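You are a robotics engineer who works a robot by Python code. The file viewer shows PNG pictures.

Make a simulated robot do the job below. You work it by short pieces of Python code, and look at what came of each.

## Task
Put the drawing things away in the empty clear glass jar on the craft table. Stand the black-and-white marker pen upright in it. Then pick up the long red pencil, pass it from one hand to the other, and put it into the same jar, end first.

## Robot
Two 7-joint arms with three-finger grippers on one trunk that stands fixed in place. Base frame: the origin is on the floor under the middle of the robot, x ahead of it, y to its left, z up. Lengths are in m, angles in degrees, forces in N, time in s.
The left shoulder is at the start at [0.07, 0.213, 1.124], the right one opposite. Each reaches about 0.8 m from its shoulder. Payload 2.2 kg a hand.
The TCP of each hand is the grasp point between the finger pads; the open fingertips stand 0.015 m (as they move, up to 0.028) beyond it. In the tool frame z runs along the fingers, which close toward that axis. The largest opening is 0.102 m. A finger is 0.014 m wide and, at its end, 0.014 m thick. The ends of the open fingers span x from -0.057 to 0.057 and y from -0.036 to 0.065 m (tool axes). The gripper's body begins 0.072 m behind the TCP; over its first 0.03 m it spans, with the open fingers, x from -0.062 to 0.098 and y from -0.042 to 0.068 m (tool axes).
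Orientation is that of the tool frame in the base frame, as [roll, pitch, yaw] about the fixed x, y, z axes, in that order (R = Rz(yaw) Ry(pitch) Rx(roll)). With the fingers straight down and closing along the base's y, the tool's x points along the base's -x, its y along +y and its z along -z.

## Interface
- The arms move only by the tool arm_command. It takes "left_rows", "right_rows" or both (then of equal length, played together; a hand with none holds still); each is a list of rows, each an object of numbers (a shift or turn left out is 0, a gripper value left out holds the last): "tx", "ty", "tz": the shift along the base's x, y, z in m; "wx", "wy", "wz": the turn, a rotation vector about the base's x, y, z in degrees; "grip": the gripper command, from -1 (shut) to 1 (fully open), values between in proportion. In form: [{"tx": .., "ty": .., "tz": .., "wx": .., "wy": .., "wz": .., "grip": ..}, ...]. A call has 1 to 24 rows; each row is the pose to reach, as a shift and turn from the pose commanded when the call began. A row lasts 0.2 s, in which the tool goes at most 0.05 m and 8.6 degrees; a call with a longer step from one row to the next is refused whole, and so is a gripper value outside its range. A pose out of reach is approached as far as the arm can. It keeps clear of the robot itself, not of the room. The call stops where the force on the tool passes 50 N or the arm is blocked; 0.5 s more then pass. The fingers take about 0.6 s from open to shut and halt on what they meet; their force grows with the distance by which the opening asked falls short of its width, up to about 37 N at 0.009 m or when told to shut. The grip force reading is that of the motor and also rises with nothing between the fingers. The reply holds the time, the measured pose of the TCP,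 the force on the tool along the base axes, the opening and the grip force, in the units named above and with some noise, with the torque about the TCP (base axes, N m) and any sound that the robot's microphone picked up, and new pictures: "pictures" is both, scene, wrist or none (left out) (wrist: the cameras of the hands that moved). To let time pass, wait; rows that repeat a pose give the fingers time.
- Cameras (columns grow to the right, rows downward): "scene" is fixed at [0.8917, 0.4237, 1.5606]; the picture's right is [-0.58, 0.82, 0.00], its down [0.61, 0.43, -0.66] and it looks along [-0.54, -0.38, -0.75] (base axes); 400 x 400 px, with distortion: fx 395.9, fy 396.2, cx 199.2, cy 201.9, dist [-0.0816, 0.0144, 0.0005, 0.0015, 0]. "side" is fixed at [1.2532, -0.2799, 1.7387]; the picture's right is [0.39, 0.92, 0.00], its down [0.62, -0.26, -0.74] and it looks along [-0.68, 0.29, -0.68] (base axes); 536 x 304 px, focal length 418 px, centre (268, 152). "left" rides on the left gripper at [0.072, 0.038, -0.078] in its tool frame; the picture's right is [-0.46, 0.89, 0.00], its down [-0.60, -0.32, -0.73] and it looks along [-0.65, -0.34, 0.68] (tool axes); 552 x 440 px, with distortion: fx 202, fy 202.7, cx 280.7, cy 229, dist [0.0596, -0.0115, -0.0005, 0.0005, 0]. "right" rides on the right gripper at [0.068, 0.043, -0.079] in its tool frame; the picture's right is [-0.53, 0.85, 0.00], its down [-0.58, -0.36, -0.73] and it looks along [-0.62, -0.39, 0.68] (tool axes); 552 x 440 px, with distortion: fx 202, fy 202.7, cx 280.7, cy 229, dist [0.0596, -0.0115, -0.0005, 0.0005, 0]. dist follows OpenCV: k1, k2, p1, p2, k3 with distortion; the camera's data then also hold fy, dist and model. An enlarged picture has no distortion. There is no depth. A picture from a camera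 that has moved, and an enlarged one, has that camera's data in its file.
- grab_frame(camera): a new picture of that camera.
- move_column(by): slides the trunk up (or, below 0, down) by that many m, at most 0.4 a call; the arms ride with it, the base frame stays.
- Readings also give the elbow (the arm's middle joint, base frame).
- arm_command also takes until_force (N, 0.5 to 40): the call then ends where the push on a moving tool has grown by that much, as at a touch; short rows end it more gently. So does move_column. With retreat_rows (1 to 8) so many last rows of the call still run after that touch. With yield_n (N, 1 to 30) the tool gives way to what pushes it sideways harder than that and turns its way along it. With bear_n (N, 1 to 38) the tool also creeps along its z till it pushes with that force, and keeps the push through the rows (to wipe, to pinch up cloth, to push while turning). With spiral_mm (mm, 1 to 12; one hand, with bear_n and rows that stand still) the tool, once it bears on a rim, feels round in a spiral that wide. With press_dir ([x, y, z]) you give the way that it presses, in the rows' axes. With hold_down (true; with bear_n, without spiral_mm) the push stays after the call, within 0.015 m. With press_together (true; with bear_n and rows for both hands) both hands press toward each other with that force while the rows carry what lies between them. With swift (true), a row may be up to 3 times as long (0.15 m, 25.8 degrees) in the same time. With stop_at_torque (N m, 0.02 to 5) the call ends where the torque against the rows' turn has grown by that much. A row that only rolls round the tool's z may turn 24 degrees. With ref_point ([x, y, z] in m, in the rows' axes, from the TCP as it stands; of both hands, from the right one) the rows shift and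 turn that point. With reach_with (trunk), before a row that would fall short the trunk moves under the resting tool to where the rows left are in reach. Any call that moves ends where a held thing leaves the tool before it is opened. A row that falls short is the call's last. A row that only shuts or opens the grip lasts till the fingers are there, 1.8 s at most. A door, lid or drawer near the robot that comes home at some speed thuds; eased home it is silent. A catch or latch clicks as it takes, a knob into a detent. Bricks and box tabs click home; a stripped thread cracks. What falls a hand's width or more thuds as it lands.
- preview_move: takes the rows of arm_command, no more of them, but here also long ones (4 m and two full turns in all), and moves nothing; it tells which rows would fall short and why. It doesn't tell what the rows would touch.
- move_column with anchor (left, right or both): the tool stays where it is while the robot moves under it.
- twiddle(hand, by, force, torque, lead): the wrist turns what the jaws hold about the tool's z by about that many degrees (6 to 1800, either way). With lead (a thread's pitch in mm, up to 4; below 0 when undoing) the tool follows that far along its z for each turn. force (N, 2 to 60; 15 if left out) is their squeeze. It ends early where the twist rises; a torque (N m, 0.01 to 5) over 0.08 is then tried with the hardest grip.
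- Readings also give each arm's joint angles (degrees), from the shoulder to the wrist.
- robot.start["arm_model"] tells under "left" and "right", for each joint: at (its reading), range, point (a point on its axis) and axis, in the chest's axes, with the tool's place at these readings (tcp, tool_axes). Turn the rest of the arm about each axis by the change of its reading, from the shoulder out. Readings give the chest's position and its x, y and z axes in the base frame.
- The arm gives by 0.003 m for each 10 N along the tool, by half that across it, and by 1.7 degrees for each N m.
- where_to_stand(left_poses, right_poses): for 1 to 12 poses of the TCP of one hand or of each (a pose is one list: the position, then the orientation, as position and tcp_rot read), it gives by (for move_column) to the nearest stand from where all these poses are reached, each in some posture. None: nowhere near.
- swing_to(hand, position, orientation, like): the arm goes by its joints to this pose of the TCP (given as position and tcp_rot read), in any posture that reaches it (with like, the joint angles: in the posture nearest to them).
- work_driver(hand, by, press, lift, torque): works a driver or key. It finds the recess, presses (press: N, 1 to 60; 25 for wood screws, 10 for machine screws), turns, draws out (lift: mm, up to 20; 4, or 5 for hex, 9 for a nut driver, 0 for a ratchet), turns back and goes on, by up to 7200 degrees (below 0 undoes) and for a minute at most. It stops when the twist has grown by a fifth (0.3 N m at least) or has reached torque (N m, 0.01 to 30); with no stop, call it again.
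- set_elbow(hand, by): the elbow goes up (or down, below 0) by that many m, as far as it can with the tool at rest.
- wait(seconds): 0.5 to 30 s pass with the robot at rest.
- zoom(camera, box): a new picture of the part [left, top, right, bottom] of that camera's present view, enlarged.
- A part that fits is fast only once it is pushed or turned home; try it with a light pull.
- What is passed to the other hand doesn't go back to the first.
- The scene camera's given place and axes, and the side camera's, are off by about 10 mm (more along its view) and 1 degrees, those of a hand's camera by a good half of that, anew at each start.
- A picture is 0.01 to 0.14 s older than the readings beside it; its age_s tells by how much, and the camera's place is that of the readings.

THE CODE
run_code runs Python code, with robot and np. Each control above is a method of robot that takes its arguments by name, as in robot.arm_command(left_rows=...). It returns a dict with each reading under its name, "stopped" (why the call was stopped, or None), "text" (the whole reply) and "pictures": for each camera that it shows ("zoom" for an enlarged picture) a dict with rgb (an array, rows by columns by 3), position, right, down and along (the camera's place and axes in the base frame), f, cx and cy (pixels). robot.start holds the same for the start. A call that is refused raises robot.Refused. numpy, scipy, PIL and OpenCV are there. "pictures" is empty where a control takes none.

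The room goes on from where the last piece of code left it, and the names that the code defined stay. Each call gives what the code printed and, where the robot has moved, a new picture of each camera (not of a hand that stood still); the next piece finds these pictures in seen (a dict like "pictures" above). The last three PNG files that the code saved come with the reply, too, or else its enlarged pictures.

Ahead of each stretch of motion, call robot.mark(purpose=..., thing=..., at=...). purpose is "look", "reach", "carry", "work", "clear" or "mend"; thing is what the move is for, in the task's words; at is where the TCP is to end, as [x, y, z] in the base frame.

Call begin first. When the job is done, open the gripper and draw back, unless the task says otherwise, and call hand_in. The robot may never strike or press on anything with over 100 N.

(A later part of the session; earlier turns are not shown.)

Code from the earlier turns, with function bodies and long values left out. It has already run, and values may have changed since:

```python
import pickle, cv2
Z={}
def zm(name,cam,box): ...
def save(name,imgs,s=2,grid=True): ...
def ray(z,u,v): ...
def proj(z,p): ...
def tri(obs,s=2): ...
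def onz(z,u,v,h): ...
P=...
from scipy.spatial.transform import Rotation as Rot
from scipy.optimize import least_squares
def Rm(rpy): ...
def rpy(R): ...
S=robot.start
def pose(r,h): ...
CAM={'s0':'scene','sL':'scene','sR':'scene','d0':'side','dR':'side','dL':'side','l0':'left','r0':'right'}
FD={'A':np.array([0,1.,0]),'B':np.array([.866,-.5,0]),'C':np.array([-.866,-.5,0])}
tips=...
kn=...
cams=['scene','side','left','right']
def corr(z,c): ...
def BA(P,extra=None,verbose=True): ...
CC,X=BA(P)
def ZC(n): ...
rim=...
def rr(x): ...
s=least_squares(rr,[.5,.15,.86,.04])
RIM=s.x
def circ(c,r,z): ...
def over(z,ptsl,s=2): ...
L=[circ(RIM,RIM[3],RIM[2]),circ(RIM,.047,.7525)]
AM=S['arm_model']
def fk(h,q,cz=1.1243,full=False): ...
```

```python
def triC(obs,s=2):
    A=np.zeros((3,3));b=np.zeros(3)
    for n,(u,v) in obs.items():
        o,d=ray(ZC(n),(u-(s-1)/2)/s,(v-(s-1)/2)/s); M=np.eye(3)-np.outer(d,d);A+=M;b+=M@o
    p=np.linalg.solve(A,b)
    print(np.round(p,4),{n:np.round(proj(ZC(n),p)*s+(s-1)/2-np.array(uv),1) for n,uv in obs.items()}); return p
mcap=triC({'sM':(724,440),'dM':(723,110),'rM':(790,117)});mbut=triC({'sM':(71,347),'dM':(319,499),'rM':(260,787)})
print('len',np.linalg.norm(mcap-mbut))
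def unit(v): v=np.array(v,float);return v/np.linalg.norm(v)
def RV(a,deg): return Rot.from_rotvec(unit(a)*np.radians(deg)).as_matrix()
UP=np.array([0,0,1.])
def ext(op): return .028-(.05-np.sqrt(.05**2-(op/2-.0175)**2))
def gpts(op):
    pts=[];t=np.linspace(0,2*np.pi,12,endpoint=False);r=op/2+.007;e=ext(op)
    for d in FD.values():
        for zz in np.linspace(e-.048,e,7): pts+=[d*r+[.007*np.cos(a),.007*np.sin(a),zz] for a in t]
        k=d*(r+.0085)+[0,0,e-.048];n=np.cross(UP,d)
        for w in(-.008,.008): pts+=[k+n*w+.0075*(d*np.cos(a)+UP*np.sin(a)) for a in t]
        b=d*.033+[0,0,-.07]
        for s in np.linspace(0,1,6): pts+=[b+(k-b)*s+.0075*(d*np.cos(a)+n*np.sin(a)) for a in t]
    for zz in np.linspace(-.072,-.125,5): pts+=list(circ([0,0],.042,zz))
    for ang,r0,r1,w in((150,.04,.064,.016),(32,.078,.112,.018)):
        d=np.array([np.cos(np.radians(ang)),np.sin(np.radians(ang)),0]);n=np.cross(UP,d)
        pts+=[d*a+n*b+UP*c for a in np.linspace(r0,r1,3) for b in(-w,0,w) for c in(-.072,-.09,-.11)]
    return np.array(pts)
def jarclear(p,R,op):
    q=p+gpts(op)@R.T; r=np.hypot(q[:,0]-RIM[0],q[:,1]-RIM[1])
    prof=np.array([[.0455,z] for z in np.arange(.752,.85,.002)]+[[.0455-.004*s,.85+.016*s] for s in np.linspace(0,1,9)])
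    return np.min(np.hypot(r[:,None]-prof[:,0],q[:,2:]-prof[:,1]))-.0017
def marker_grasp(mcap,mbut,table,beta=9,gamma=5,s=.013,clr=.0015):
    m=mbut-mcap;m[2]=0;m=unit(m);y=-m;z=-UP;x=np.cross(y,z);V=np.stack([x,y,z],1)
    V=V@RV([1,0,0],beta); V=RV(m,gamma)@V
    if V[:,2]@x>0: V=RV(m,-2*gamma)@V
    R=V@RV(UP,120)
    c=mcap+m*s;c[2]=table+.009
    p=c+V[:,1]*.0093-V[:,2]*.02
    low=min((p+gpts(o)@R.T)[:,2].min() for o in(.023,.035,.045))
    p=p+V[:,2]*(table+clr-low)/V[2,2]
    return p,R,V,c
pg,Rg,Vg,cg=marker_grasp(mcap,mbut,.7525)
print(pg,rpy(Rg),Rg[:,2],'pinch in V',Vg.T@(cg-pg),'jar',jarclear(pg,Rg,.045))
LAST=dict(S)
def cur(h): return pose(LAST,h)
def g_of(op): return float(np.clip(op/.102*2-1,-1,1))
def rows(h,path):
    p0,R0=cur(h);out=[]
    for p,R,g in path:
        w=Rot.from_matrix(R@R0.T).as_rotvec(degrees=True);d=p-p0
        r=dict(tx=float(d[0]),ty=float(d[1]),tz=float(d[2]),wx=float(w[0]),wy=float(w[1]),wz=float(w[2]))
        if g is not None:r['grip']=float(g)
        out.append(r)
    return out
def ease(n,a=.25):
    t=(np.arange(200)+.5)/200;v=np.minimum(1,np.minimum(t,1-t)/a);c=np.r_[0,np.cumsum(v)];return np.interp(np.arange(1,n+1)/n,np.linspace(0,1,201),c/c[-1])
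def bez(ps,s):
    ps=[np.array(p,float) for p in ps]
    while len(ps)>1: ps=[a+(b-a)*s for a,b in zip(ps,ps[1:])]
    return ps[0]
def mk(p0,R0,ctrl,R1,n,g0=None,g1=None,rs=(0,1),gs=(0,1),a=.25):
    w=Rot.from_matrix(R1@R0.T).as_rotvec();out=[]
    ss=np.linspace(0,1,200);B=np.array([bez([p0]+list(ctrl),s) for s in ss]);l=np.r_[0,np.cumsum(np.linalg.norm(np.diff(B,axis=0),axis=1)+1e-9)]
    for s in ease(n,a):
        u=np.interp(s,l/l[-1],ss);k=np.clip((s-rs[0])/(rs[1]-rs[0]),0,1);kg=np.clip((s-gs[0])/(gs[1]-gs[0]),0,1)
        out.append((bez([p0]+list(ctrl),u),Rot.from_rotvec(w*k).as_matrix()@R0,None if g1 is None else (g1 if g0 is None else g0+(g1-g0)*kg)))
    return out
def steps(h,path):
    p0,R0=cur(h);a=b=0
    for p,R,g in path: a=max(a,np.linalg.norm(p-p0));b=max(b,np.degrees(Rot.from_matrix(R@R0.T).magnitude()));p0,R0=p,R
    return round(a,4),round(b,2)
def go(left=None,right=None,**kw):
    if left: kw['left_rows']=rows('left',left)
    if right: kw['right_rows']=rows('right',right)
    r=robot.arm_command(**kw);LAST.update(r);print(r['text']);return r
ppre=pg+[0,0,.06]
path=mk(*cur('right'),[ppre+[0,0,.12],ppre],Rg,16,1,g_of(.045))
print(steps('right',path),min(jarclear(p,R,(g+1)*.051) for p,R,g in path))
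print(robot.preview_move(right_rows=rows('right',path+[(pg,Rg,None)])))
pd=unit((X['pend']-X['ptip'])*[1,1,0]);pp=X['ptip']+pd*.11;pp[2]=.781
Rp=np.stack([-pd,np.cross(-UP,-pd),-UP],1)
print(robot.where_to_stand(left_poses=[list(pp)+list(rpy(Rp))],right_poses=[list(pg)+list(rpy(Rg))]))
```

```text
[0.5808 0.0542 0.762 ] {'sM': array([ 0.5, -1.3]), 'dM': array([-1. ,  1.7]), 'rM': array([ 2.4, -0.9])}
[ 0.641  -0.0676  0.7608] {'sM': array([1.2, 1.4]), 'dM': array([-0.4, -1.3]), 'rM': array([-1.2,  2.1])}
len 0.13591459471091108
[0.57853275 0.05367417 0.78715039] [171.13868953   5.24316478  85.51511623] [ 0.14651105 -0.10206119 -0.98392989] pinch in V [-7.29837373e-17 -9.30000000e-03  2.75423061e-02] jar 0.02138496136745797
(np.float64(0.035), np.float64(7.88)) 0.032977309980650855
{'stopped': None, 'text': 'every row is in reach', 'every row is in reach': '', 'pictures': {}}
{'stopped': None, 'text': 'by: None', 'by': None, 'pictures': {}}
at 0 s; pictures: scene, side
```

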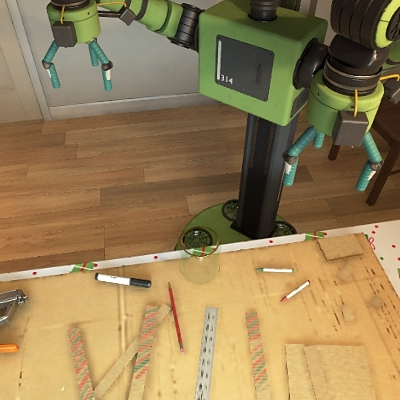

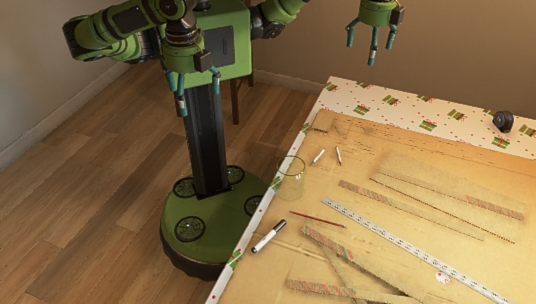

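```python
for be,ga in((2,0),(2,2),(2,3),(2,4),(0,5)):
    pg,Rg,Vg,cg=marker_grasp(mcap,mbut,.7525,be,ga,s=.012,clr=.001)
    path=mk(*cur('right'),[pg+[0,0,.18],pg+[0,0,.06]],Rg,16,1,g_of(.045))
    w=pg-Rg[:,2]*.2135-[.0707,-.2135,1.1243]
    print(be,ga,np.round(Vg.T@(cg-pg),4),'dist',np.linalg.norm(w[:2]).round(4),np.linalg.norm(w).round(4),robot.preview_move(right_rows=rows('right',path+[(pg,Rg,None)]))['text'],robot.where_to_stand(right_poses=[list(pg)+list(rpy(Rg))])['text'])
for s_ in(.09,.1,.11):
  for k in(0,60,120,-60,-120,180):
    pp=X['ptip']+pd*s_;pp[2]=.781;R_=Rp@RV(UP,k)
    path=mk(*cur('left'),[pp+[0,0,.18],pp],R_,16)
    print(s_,k,np.round(rpy(R_)),round(jarclear(pp,R_,.04),3),robot.preview_move(left_rows=rows('left',path))['text'],robot.where_to_stand(left_poses=[list(pp)+list(rpy(R_))])['text'])
```

```text
2 0 [ 0.     -0.0093  0.0214] dist 0.5762 0.5903 right hand would fall short: row 17 (row 17: the arm is stretched; short by 0.04 m and 0.0 degrees; the last pose is in reach with the trunk moved by -0.05 m; with reach_with the robot looks for a place from which the rows are in reach) by: None
2 2 [-0.     -0.0093  0.0215] dist 0.568 0.5824 every row is in reach by: None
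2 3 [ 0.     -0.0093  0.0216] dist 0.5639 0.5784 every row is in reach by: None
2 4 [-0.     -0.0093  0.0219] dist 0.5598 0.5744 every row is in reach by: None
0 5 [ 0.     -0.0093  0.0226] dist 0.5554 0.5699 every row is in reach by: None
0.09 0 [ 180.    0. -132.] -0.001 left hand would fall short: row 8, 9, 10, 11, 12, 13, 14, 15, 16 (row 8: joint 1, 2 at its end (1 is at the shoulder); short by 0.007 m and 1.0 degrees; another posture of the arm reaches the last pose; with reach_with the robot looks for a place from which the rows are in reach) by: -0.1
0.09 60 [180.   0. 168.] 0.048 left hand would fall short: row 8, 9, 10, 11, 12, 13, 14, 15, 16 (row 8: joint 1, 2 at its end (1 is at the shoulder); short by 0.007 m and 0.0 degrees; another posture of the arm reaches the last pose; with reach_with the robot looks for a place from which the rows are in reach) by: -0.1
0.09 120 [-180.    0.  108.] 0.05 left hand would fall short: row 8, 9, 10, 11, 12, 13, 14, 15, 16 (row 8: joint 1, 2 at its end (1 is at the shoulder); short by 0.007 m and 1.0 degrees; another posture of the arm reaches the last pose; with reach_with the robot looks for a place from which the rows are in reach) by: -0.1
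0.09 -60 [180.   0. -72.] 0.048 left hand would fall short: row 8, 9, 10, 11, 12, 13, 14, 15, 16 (row 8: joint 1, 2 at its end (1 is at the shoulder); short by 0.006 m and 1.0 degrees; another posture of the arm reaches the last pose; with reach_with the robot looks for a place from which the rows are in reach) by: -0.1
0.09 -120 [180.   0. -12.] 0.027 left hand would fall short: row 8, 9, 10, 11, 12, 13, 14, 15, 16 (row 8: joint 1, 2 at its end (1 is at the shoulder); short by 0.007 m and 2.0 degrees; another posture of the arm reaches the last pose; with reach_with the robot looks for a place from which the rows are in reach) by: -0.1
0.09 180 [180.   0.  48.] 0.048 left hand would fall short: row 8, 9, 10, 11, 12, 13, 14, 15, 16 (row 8: joint 1, 2 at its end (1 is at the shoulder); short by 0.006 m and 1.0 degrees; another posture of the arm reaches the last pose; with reach_with the robot looks for a place from which the rows are in reach) by: -0.1
0.1 0 [ 180.    0. -132.] 0.002 left hand would fall short: row 8, 9, 10, 11, 12, 13, 14, 15, 16 (row 8: joint 1, 2 at its end (1 is at the shoulder); short by 0.01 m and 1.0 degrees; another posture of the arm reaches the last pose; with reach_with the robot looks for a place from which the rows are in reach) by: -0.1
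0.1 60 [180.   0. 168.] 0.057 left hand would fall short: row 8, 9, 10, 11, 12, 13, 14, 15, 16 (row 8: joint 1, 2 at its end (1 is at the shoulder); short by 0.01 m and 0.0 degrees; another posture of the arm reaches the last pose; with reach_with the robot looks for a place from which the rows are in reach) by: -0.1
0.1 120 [-180.    0.  108.] 0.058 left hand would fall short: row 8, 9, 10, 11, 12, 13, 14, 15, 16 (row 8: joint 1, 2 at its end (1 is at the shoulder); short by 0.01 m and 1.0 degrees; another posture of the arm reaches the last pose; with reach_with the robot looks for a place from which the rows are in reach) by: -0.1
0.1 -60 [180.   0. -72.] 0.057 left hand would fall short: row 8, 9, 10, 11, 12, 13, 14, 15, 16 (row 8: joint 1, 2 at its end (1 is at the shoulder); short by 0.008 m and 2.0 degrees; another posture of the arm reaches the last pose; with reach_with the robot looks for a place from which the rows are in reach) by: -0.1
0.1 -120 [180.   0. -12.] 0.036 left hand would fall short: row 8, 9, 10, 11, 12, 13, 14, 15, 16 (row 8: joint 1, 2 at its end (1 is at the shoulder); short by 0.01 m and 3.0 degrees; another posture of the arm reaches the last pose; with reach_with the robot looks for a place from which the rows are in reach) by: -0.1
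0.1 180 [180.   0.  48.] 0.057 left hand would fall short: row 8, 9, 10, 11, 12, 13, 14, 15, 16 (row 8: joint 1, 2 at its end (1 is at the shoulder); short by 0.009 m and 2.0 degrees; another posture of the arm reaches the last pose; with reach_with the robot looks for a place from which the rows are in reach) by: -0.1
0.11 0 [ 180.    0. -132.] -0.0 left hand would fall short: row 8, 9, 10, 11, 12, 13, 14, 15, 16 (row 8: joint 1, 2 at its end (1 is at the shoulder); short by 0.011 m and 1.0 degrees; another posture of the arm reaches the last pose; with reach_with the robot looks for a place from which the rows are in reach) by: None
0.11 60 [180.   0. 168.] 0.066 left hand would fall short: row 8, 9, 10, 11, 12, 13, 14, 15, 16 (row 8: joint 1, 2 at its end (1 is at the shoulder); short by 0.011 m and 0.0 degrees; another posture of the arm reaches the last pose; with reach_with the robot looks for a place from which the rows are in reach) by: None
0.11 120 [-180.    0.  108.] 0.067 left hand would fall short: row 8, 9, 10, 11, 12, 13, 14, 15, 16 (row 8: joint 1, 2 at its end (1 is at the shoulder); short by 0.011 m and 2.0 degrees; another posture of the arm reaches the last pose; with reach_with the robot looks for a place from which the rows are in reach) by: None
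0.11 -60 [180.   0. -72.] 0.066 left hand would fall short: row 8, 9, 10, 11, 12, 13, 14, 15, 16 (row 8: joint 1, 2 at its end (1 is at the shoulder); short by 0.011 m and 2.0 degrees; another posture of the arm reaches the last pose; with reach_with the robot looks for a place from which the rows are in reach) by: None
0.11 -120 [180.   0. -12.] 0.045 left hand would fall short: row 8, 9, 10, 11, 12, 13, 14, 15, 16 (row 8: joint 1, 2 at its end (1 is at the shoulder); short by 0.011 m and 4.0 degrees; another posture of the arm reaches the last pose; with reach_with the robot looks for a place from which the rows are in reach) by: None
0.11 180 [180.   0.  48.] 0.066 left hand would fall short: row 8, 9, 10, 11, 12, 13, 14, 15, 16 (row 8: joint 1, 2 at its end (1 is at the shoulder); short by 0.011 m and 3.0 degrees; another posture of the arm reaches the last pose; with reach_with the robot looks for a place from which the rows are in reach) by: None
at 0 s; pictures: scene, side
```

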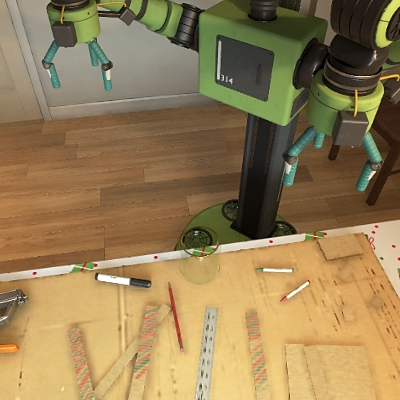

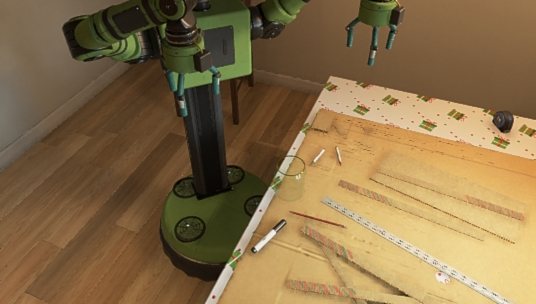

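```python
pg,Rg,Vg,cg=marker_grasp(mcap,mbut,.7525,3,3,s=.012,clr=.001)
robot.mark(purpose='reach',thing='black-and-white marker pen',at=[float(v) for v in pg])
r=robot.move_column(by=-0.1);LAST.update(r);print(r['text'])
def placeV(az,beta=3):
    a=np.radians(az);z=np.array([np.cos(a),np.sin(a),0]);V=np.stack([np.cross(UP,z),UP,z],1);return V@RV([1,0,0],beta)
for az in(60,75,90,105):
    Vp=placeV(az);Rpl=Vp@RV(UP,120);ppl=np.r_[RIM[:2],.89]-Vp[:,2]*.04
    path=mk(*cur('right'),[pg+[0,0,.15],pg+[0,0,.06]],Rg,6)+[(pg,Rg,None),(pg+[0,0,.05],Rg,None)]+mk(pg+[0,0,.05],Rg,[pg+[-.02,0,.2],ppl+[0,0,.14]],Rpl,10)+[(ppl,Rpl,None)]
    print(az,robot.preview_move(right_rows=rows('right',path))['text'])
```

```text
time: 1.9
left_position: [0.4683, 0.3282, 1.1047]
left_tcp_rot: [179.9, 0.1, -180.0]
left_force: [-0.1, 0.0, -1.0]
left_ft_torque: [0.0, 0.01, 0.01]
left_opening: 0.0998
left_grip_force: 0.0
left_joint angles: [-28.4, 141.9, 41.3, 70.1, 132.1, -103.6, 16.7]
left_elbow: [0.2075, 0.384, 1.2318]
right_position: [0.4787, -0.1428, 1.0959]
right_tcp_rot: [-180.0, -0.1, -179.8]
right_force: [-0.8, 0.2, 0.5]
right_ft_torque: [0.01, 0.0, 0.02]
right_opening: 0.0997
right_grip_force: 0.1
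right_joint angles: [123.0, 26.1, -86.7, 71.6, -65.6, 115.3, -128.2]
right_elbow: [0.3066, -0.3203, 1.1803]
trunk travel left (down, up): [-0.561, 0.379]
chest position: [-0.0014, 0.0001, 1.0224]
chest axes: [[1.0, 0.0, 0.0002], [0.0, 1.0, 0.0], [-0.0002, 0.0, 1.0]]
60 every row is in reach
75 every row is in reach
90 every row is in reach
105 every row is in reach
at 2 s; pictures: scene, right, left, side
```

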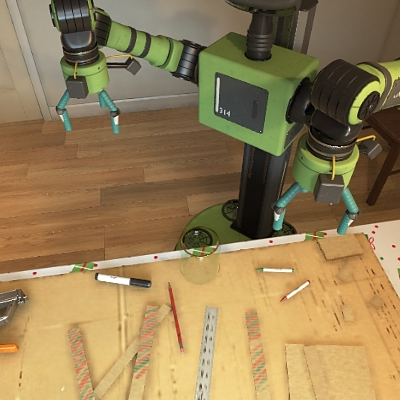

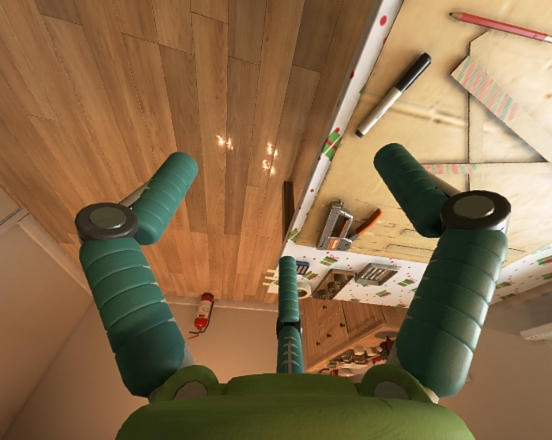

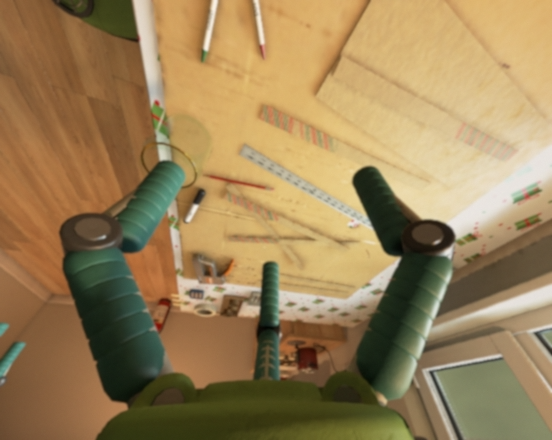

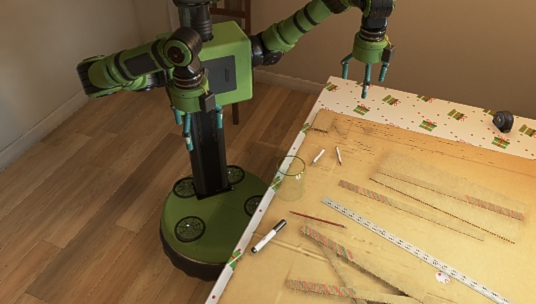

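```python
zm('r1','right',[340,0,552,160]);CAM['r1']='right'
zm('l1','left',[130,100,290,235]);CAM['l1']='left'
S1=dict(LAST)
ppre=pg+[0,0,.04]
path=mk(*cur('right'),[ppre+[0,-.01,.12],ppre],Rg,16,1,g_of(.044))
print(steps('right',path),min(jarclear(p,R,(g+1)*.051) for p,R,g in path))
pv=robot.preview_move(right_rows=rows('right',path))['text'];print(pv)
assert pv=='every row is in reach'
robot.mark(purpose='reach',thing='black-and-white marker pen',at=[float(v) for v in pg])
go(right=path);print(ppre,rpy(Rg))
zm('r2','right',[130,30,430,290]);CAM['r2']='right'
zm('s2','scene',[85,205,195,315]);CAM['s2']='scene'
zm('d2','side',[235,175,335,260]);CAM['d2']='side'
def tipc(h):
    p,R=cur(h);op=LAST[h+'_opening'];return [p+circ(d*(op/2+.007),.007,ext(op))[::3]@R.T for d in FD.values()]
L=tipc('right')+[mcap,mbut]+list(X.values())
save('a.png',[over(ZC('r2'),L)],1);save('b.png',[over(ZC('s2'),L)],1);save('c.png',[over(ZC('d2'),L)],1)
```

```text
(np.float64(0.03), np.float64(7.84)) 0.033938931830191005
every row is in reach
time: 5.6
left_position: [0.4698, 0.3286, 1.1033]
left_tcp_rot: [179.9, 0.0, -180.0]
left_force: [0.2, 0.4, 0.4]
left_ft_torque: [0.0, 0.02, -0.01]
left_opening: 0.0998
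left_grip_force: 0.0
left_joint angles: [-28.4, 141.9, 41.3, 70.1, 132.0, -103.6, 16.7]
left_elbow: [0.2069, 0.3807, 1.2322]
right_position: [0.5819, 0.0519, 0.8231]
right_tcp_rot: [176.0, 0.9, 86.0]
right_force: [0.9, -0.2, -0.5]
right_ft_torque: [-0.01, -0.01, 0.0]
right_opening: 0.0417
right_grip_force: 0.0
right_joint angles: [99.9, -11.3, -113.6, 39.4, -67.6, 80.2, -38.5]
right_elbow: [0.3572, -0.1237, 1.063]
right joints allow a turn about the tool's z of: [220.0, -130.0]
trunk travel left (down, up): [-0.561, 0.379]
chest position: [-0.0012, 0.0001, 1.0222]
chest axes: [[1.0, 0.0, 0.0], [0.0, 1.0, 0.0], [0.0, 0.0, 1.0]]
[0.5804293  0.0523344  0.82321534] [175.90161019   1.09408208  86.19769307]
at 6 s; pictures: scene, right, side, a.png, b.png, c.png
```

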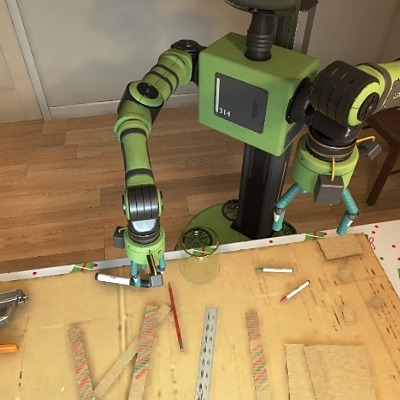

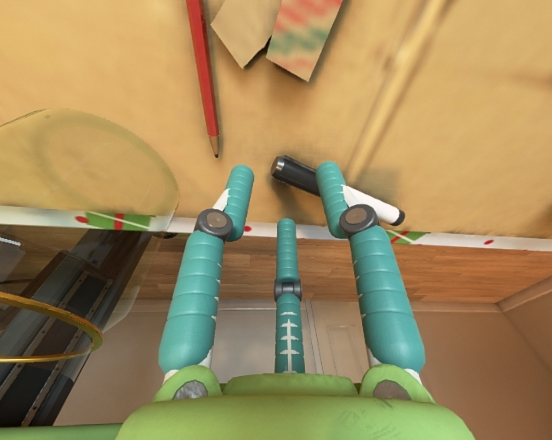

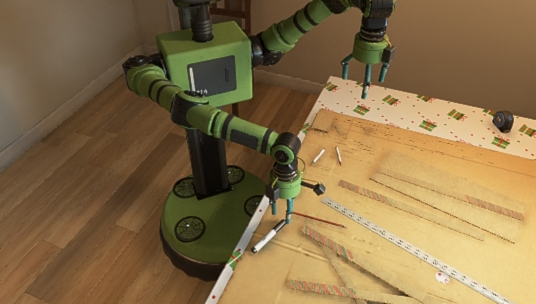

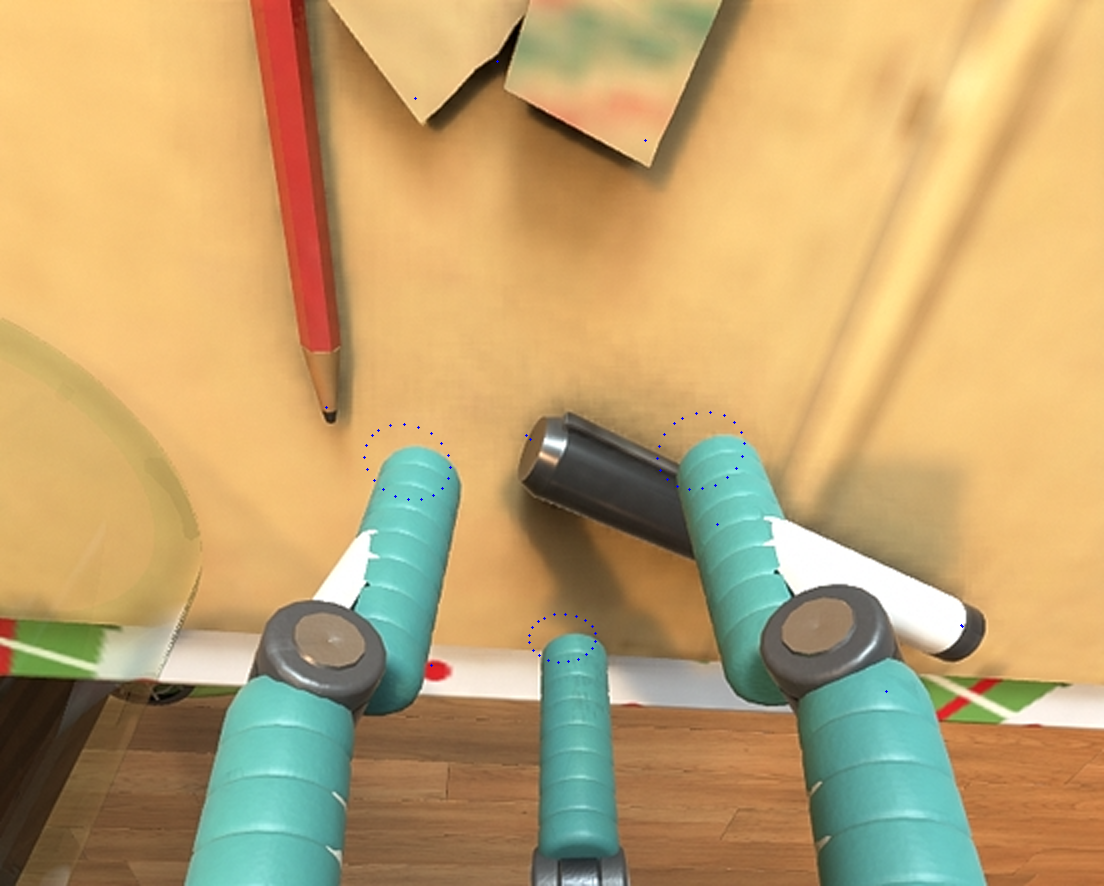

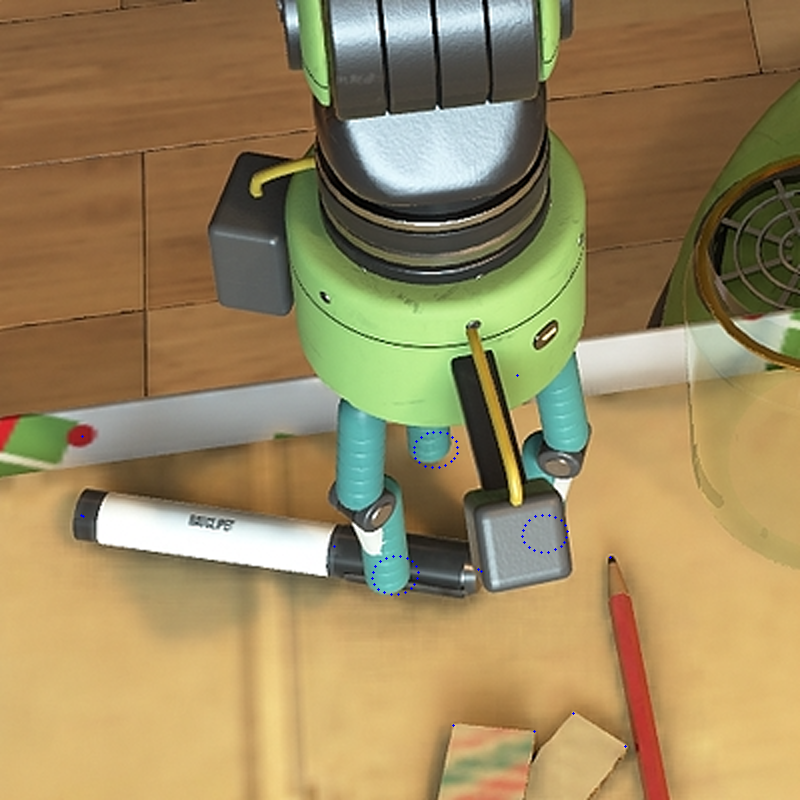

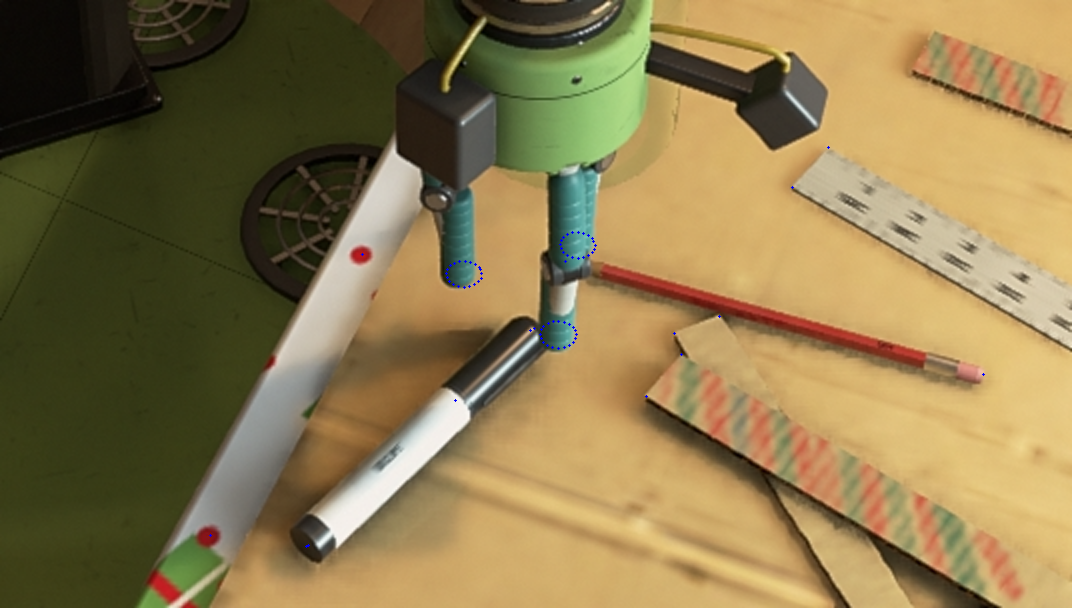

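```python
S2=dict(LAST)
P['mcap']={'sM':(724,440),'dM':(723,110),'rM':(790,117),'r2':(532,452)}
P['mend']={'sM':(71,347),'dM':(319,499),'rM':(260,787),'r2':(968,638)}
P.pop('mmid',None)
for k,uv in dict(ptip=(331,422),stripA=(423,123),stripB=(650,166),stripD=(504,89),dot1=(436,671)).items(): P[k]['r2']=uv
tips2=[('r2','right',S2,{'A':(712,468),'B':(418,479),'C':(574,654)}),('s2','right',S2,{'A':(388,577),'C':(429,448)}),('d2','right',S2,{'A':(557,338),'C':(459,276)})]
def extra(C):
    r=[]
    for n,h,st,o in tips2:
        p,R=pose(st,h);op=st[h+'_opening'];z=corr(Z[n],C[CAM[n]])
        for f,uv in o.items(): r+=list((proj(z,p+R@(FD[f]*(op/2+.007)+[0,0,ext(op)]))*2+.5-uv)/3)
    return r
CC,X=BA(P,extra)
s=least_squares(rr,[.5,.15,.86,.04]);print('rim',s.x); RIM=s.x
print(np.linalg.norm(X['mcap']-X['mend']),np.linalg.norm(X['ptip']-X['pend']))
L=tipc('right')+list(X.values())
zm('r2j','right',[0,260,150,380]);CAM['r2j']='right'
save('a.png',[over(ZC('r2'),L)],1);save('b.png',[over(ZC('r2j'),[circ(RIM,RIM[3],RIM[2])])],1);save('c.png',[over(ZC('r1'),list(X.values()))],1)
```

```text
rms 0.6012197806417202 knuckle [ 0.06554918 -0.03242274]
scene [ -7.2   1.5 -16.7] [ 1.15 -0.09 -0.19]
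side [0.5 7.1 7.3] [-0.35 -0.15 -0.24]
left [ 2.8  0.2 -4. ] [-0.15  0.07  0.72]
right [-2.5 -1.2  1. ] [-0.4  -0.09  0.08]
ptip [0.5488 0.0829 0.7553] [0.0005 0.0005 0.0009]
pend [0.6664 0.2128 0.7575] [0.0006 0.0005 0.0012]
mcap [0.5796 0.0543 0.7617] [0.0006 0.0005 0.0012]
mend [ 0.64   -0.0674  0.7613] [0.0006 0.0006 0.0012]
stripA [0.5997 0.1082 0.7558] [0.0004 0.0004 0.0011]
stripB [0.626  0.0819 0.7602] [0.0004 0.0004 0.001 ]
ruler1 [0.5474 0.1897 0.7534] [0.0007 0.0006 0.0013]
ruler2 [0.5342 0.2142 0.7545] [0.0007 0.0006 0.0014]
dot1 [0.5073 0.0082 0.7477] [0.0005 0.0005 0.0009]
dot2 [ 0.613  -0.0974  0.7482] [0.0006 0.0006 0.0012]
stripC [0.599  0.1289 0.7557] [0.0005 0.0005 0.0011]
stripD [0.6132 0.1041 0.7605] [0.0004 0.0004 0.0011]
rim [0.47357243 0.11928681 0.86593222 0.0413444 ]
0.13584253965024012 0.17525582834137715
at 6 s; pictures: a.png, b.png, c.png
```

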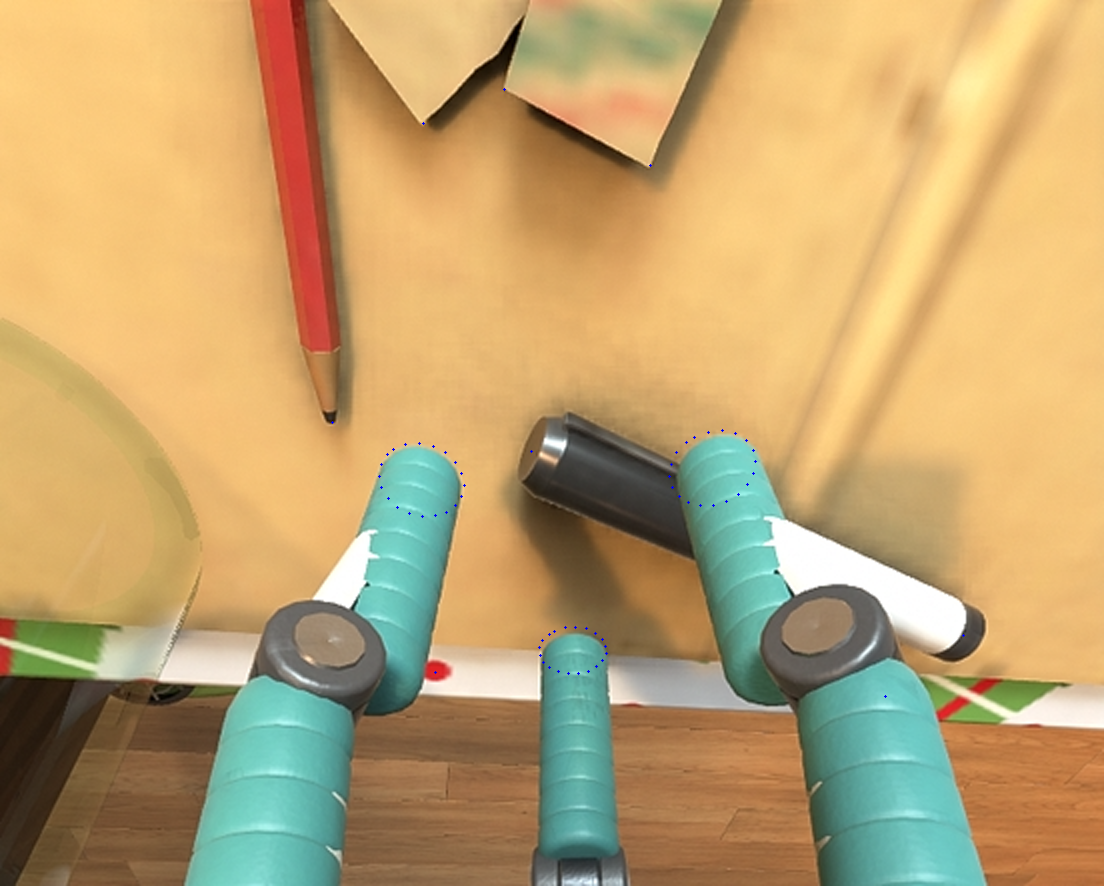

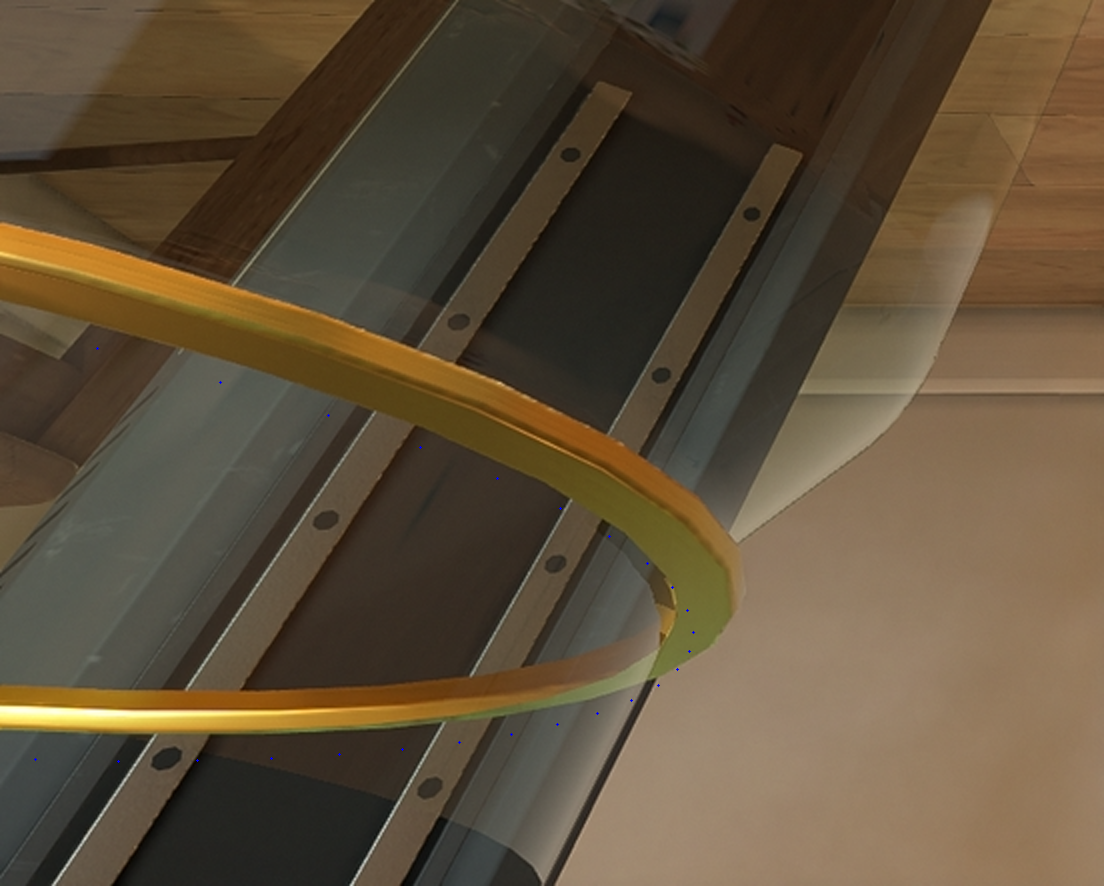

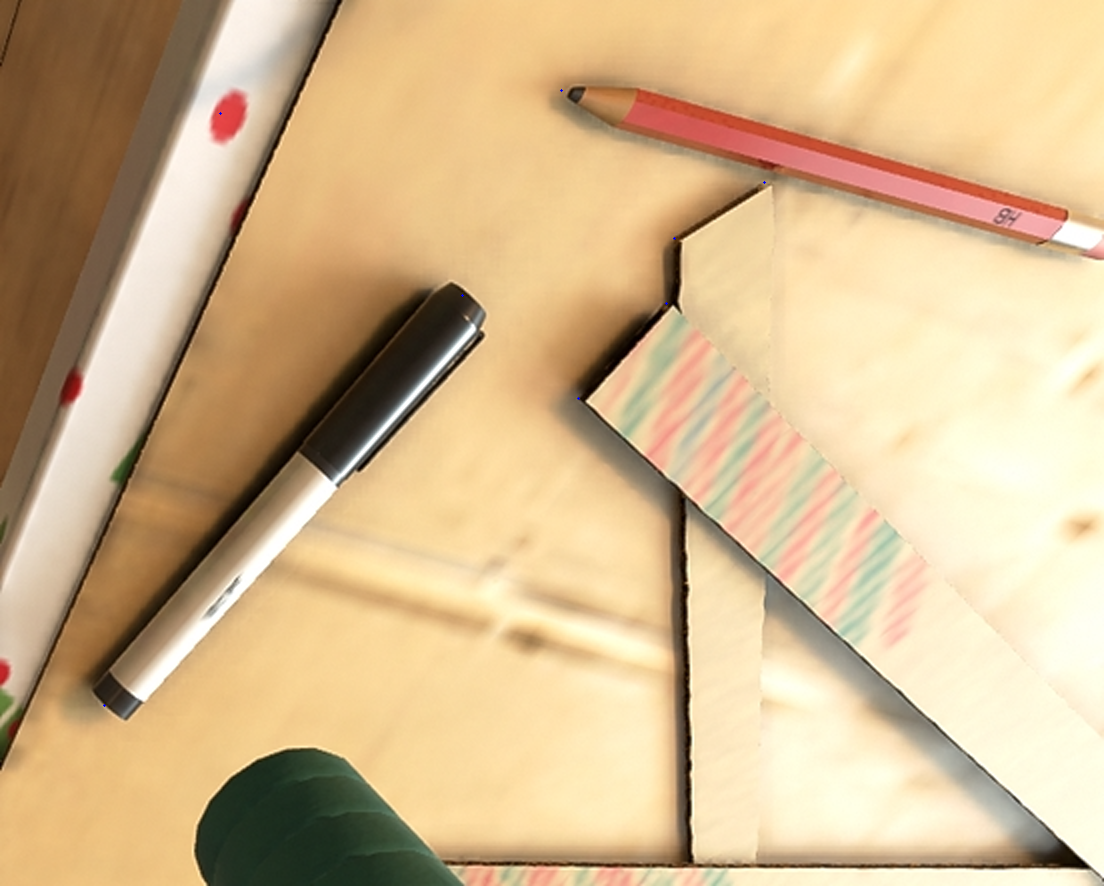

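```python
rim['r2j']=[(0,255),(300,338),(500,410),(705,590),(500,700),(250,713),(0,712)]
def rimfit():
    def f(x):
        t=np.linspace(0,2*np.pi,3000);c=np.c_[x[0]+x[3]*np.cos(t),x[1]+x[3]*np.sin(t),np.full(len(t),x[2])];r=[]
        for n,l in rim.items():
            for u,v in l:
                o,d=ray(ZC(n),(u-.5)/2,(v-.5)/2);r.append(np.linalg.norm(np.cross(c-o,d),axis=1).min()*(2 if n[0]=='r' else 1))
        return np.array(r)
    from scipy.optimize import minimize
    s=minimize(lambda x:np.sum(f(x/1000)**2)*1e6,RIM*1000,method='Powell');print(s.x/1000,np.round(f(s.x/1000)*1000,1));return s.x/1000
RIM=rimfit()
TAB=.7523
pg,Rg,Vg,cg=marker_grasp(X['mcap'],X['mend'],TAB,3,3,s=.012,clr=.001)
pg=pg-Vg[:,0]*.0005
print(pg,jarclear(pg,Rg,.042))
path=mk(*cur('right'),[pg],Rg,8)
go(right=path,until_force=6)
zm('r3','right',[180,90,380,260]);CAM['r3']='right'
zm('d3','side',[240,200,310,260]);CAM['d3']='side'
L=tipc('right')+list(X.values())
save('a.png',[over(ZC('r3'),L)],1);save('b.png',[over(ZC('d3'),L)],1)
```

```text
[0.4730017  0.11886087 0.86339011 0.04130097] [0.4 0.1 1.  0.1 0.7 1.3 0.5 1.4 0.6 2.2 1.1 1.4 0.6 1.3 2.1 2.1 0.6 0.6
 0.8 1.1 0.3 1.  0.6]
[0.57970422 0.05262894 0.78304151] 0.03136840768823258
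time: 7.9
left_position: [0.4694, 0.3285, 1.1035]
left_tcp_rot: [179.9, 0.1, -180.0]
left_force: [0.3, -1.2, 1.0]
left_ft_torque: [-0.02, 0.0, 0.0]
left_opening: 0.0998
left_grip_force: 0.0
left_joint angles: [-28.4, 141.9, 41.3, 70.2, 132.0, -103.6, 16.7]
left_elbow: [0.2069, 0.3807, 1.2322]
right_position: [0.5807, 0.053, 0.7845]
right_tcp_rot: [175.9, 1.3, 86.2]
right_force: [-0.4, -0.9, 1.7]
right_ft_torque: [0.01, 0.03, 0.05]
right_opening: 0.0417
right_grip_force: 0.0
right_joint angles: [95.8, -11.9, -115.2, 39.2, -69.6, 76.7, -38.0]
right_elbow: [0.3585, -0.1241, 1.0411]
right joints allow a turn about the tool's z of: [210.0, -130.0]
trunk travel left (down, up): [-0.561, 0.379]
chest position: [-0.0016, 0.0, 1.0222]
chest axes: [[1.0, 0.0, 0.0004], [0.0, 1.0, 0.0001], [-0.0004, -0.0001, 1.0]]
at 8 s; pictures: scene, right, side, a.png, b.png
```

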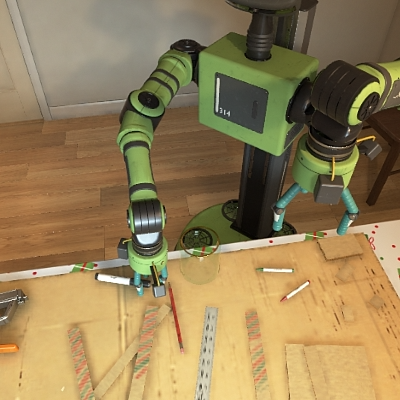

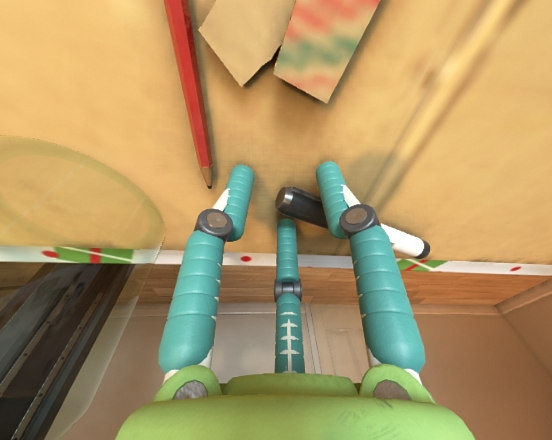

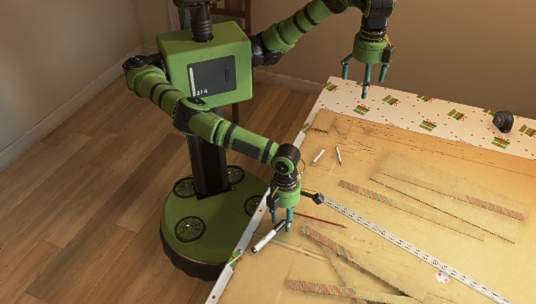

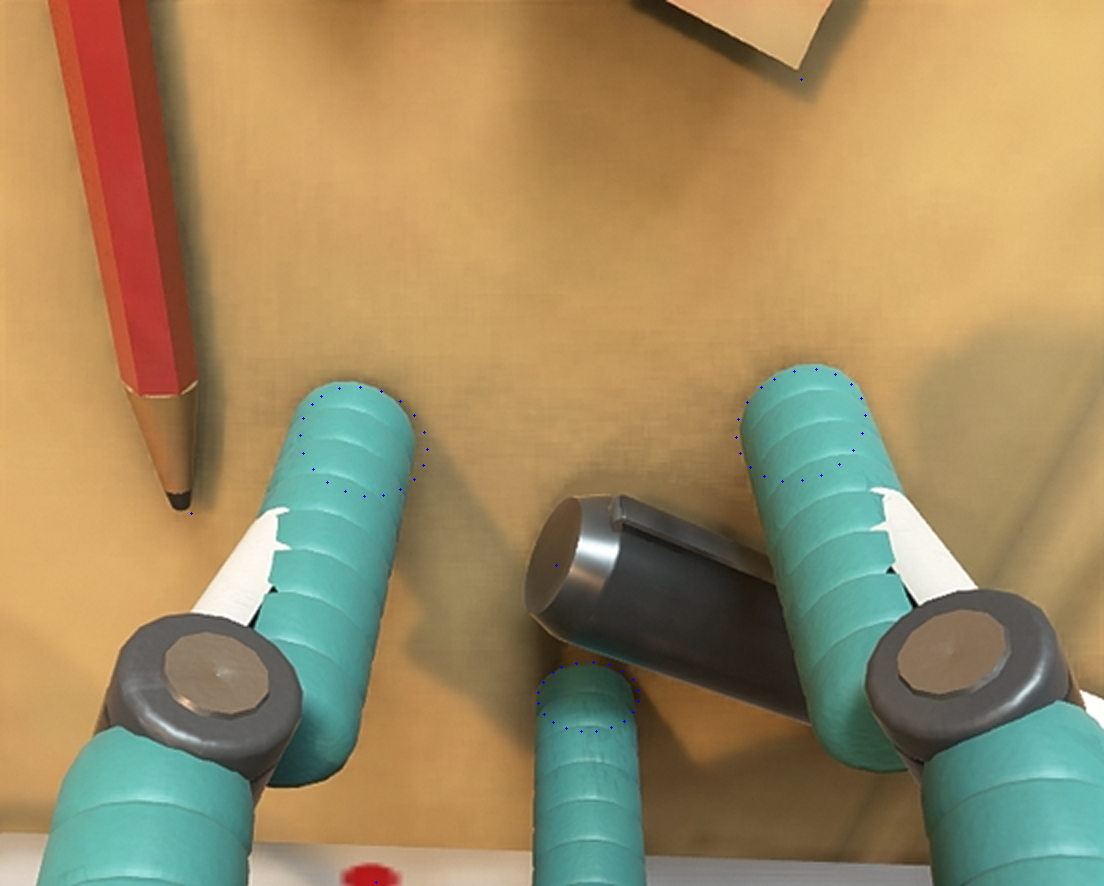

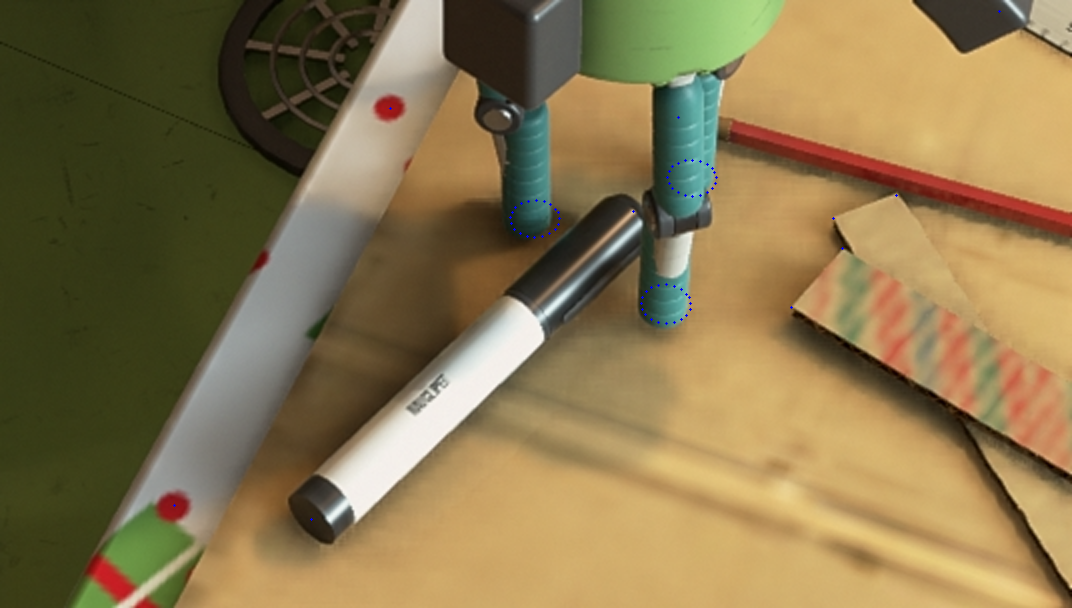

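```python
p,R=cur('right')
go(right=[(p+[-.0005,0,0],R,g_of(o)) for o in(.035,.028,.021,.013,.013)])
zm('r4','right',[200,110,440,300]);CAM['r4']='right'
zm('d4','side',[240,200,310,260]);CAM['d4']='side'
L=tipc('right')+list(X.values())
save('a.png',[over(ZC('r4'),L)],1);save('b.png',[over(ZC('d4'),L)],1)
```

```text
time: 9.9
left_position: [0.4698, 0.3286, 1.1033]
left_tcp_rot: [179.9, 0.0, -180.0]
left_force: [0.3, 0.5, -0.4]
left_mean force: [0.09, -0.2, 0.02]
left_ft_torque: [0.02, 0.01, -0.02]
left_opening: 0.0998
left_grip_force: 0.1
left_joint angles: [-28.4, 141.9, 41.3, 70.1, 132.0, -103.6, 16.7]
left_elbow: [0.2069, 0.3807, 1.2322]
right_position: [0.5808, 0.0528, 0.7843]
right_tcp_rot: [175.7, 1.4, 86.2]
right_force: [0.0, 0.1, 0.2]
right_mean force: [-0.12, 0.42, 0.54]
right_ft_torque: [0.02, -0.01, 0.01]
right_opening: 0.0217
right_grip_force: 34.7
right_joint angles: [95.9, -11.7, -115.3, 39.7, -69.7, 76.5, -37.8]
right_elbow: [0.3596, -0.1236, 1.0412]
right joints allow a turn about the tool's z of: [210.0, -130.0]
trunk travel left (down, up): [-0.561, 0.379]
chest position: [-0.0012, 0.0001, 1.0222]
chest axes: [[1.0, 0.0, 0.0], [0.0, 1.0, 0.0], [0.0, 0.0, 1.0]]
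at 10 s; pictures: scene, right, side, a.png, b.png
```

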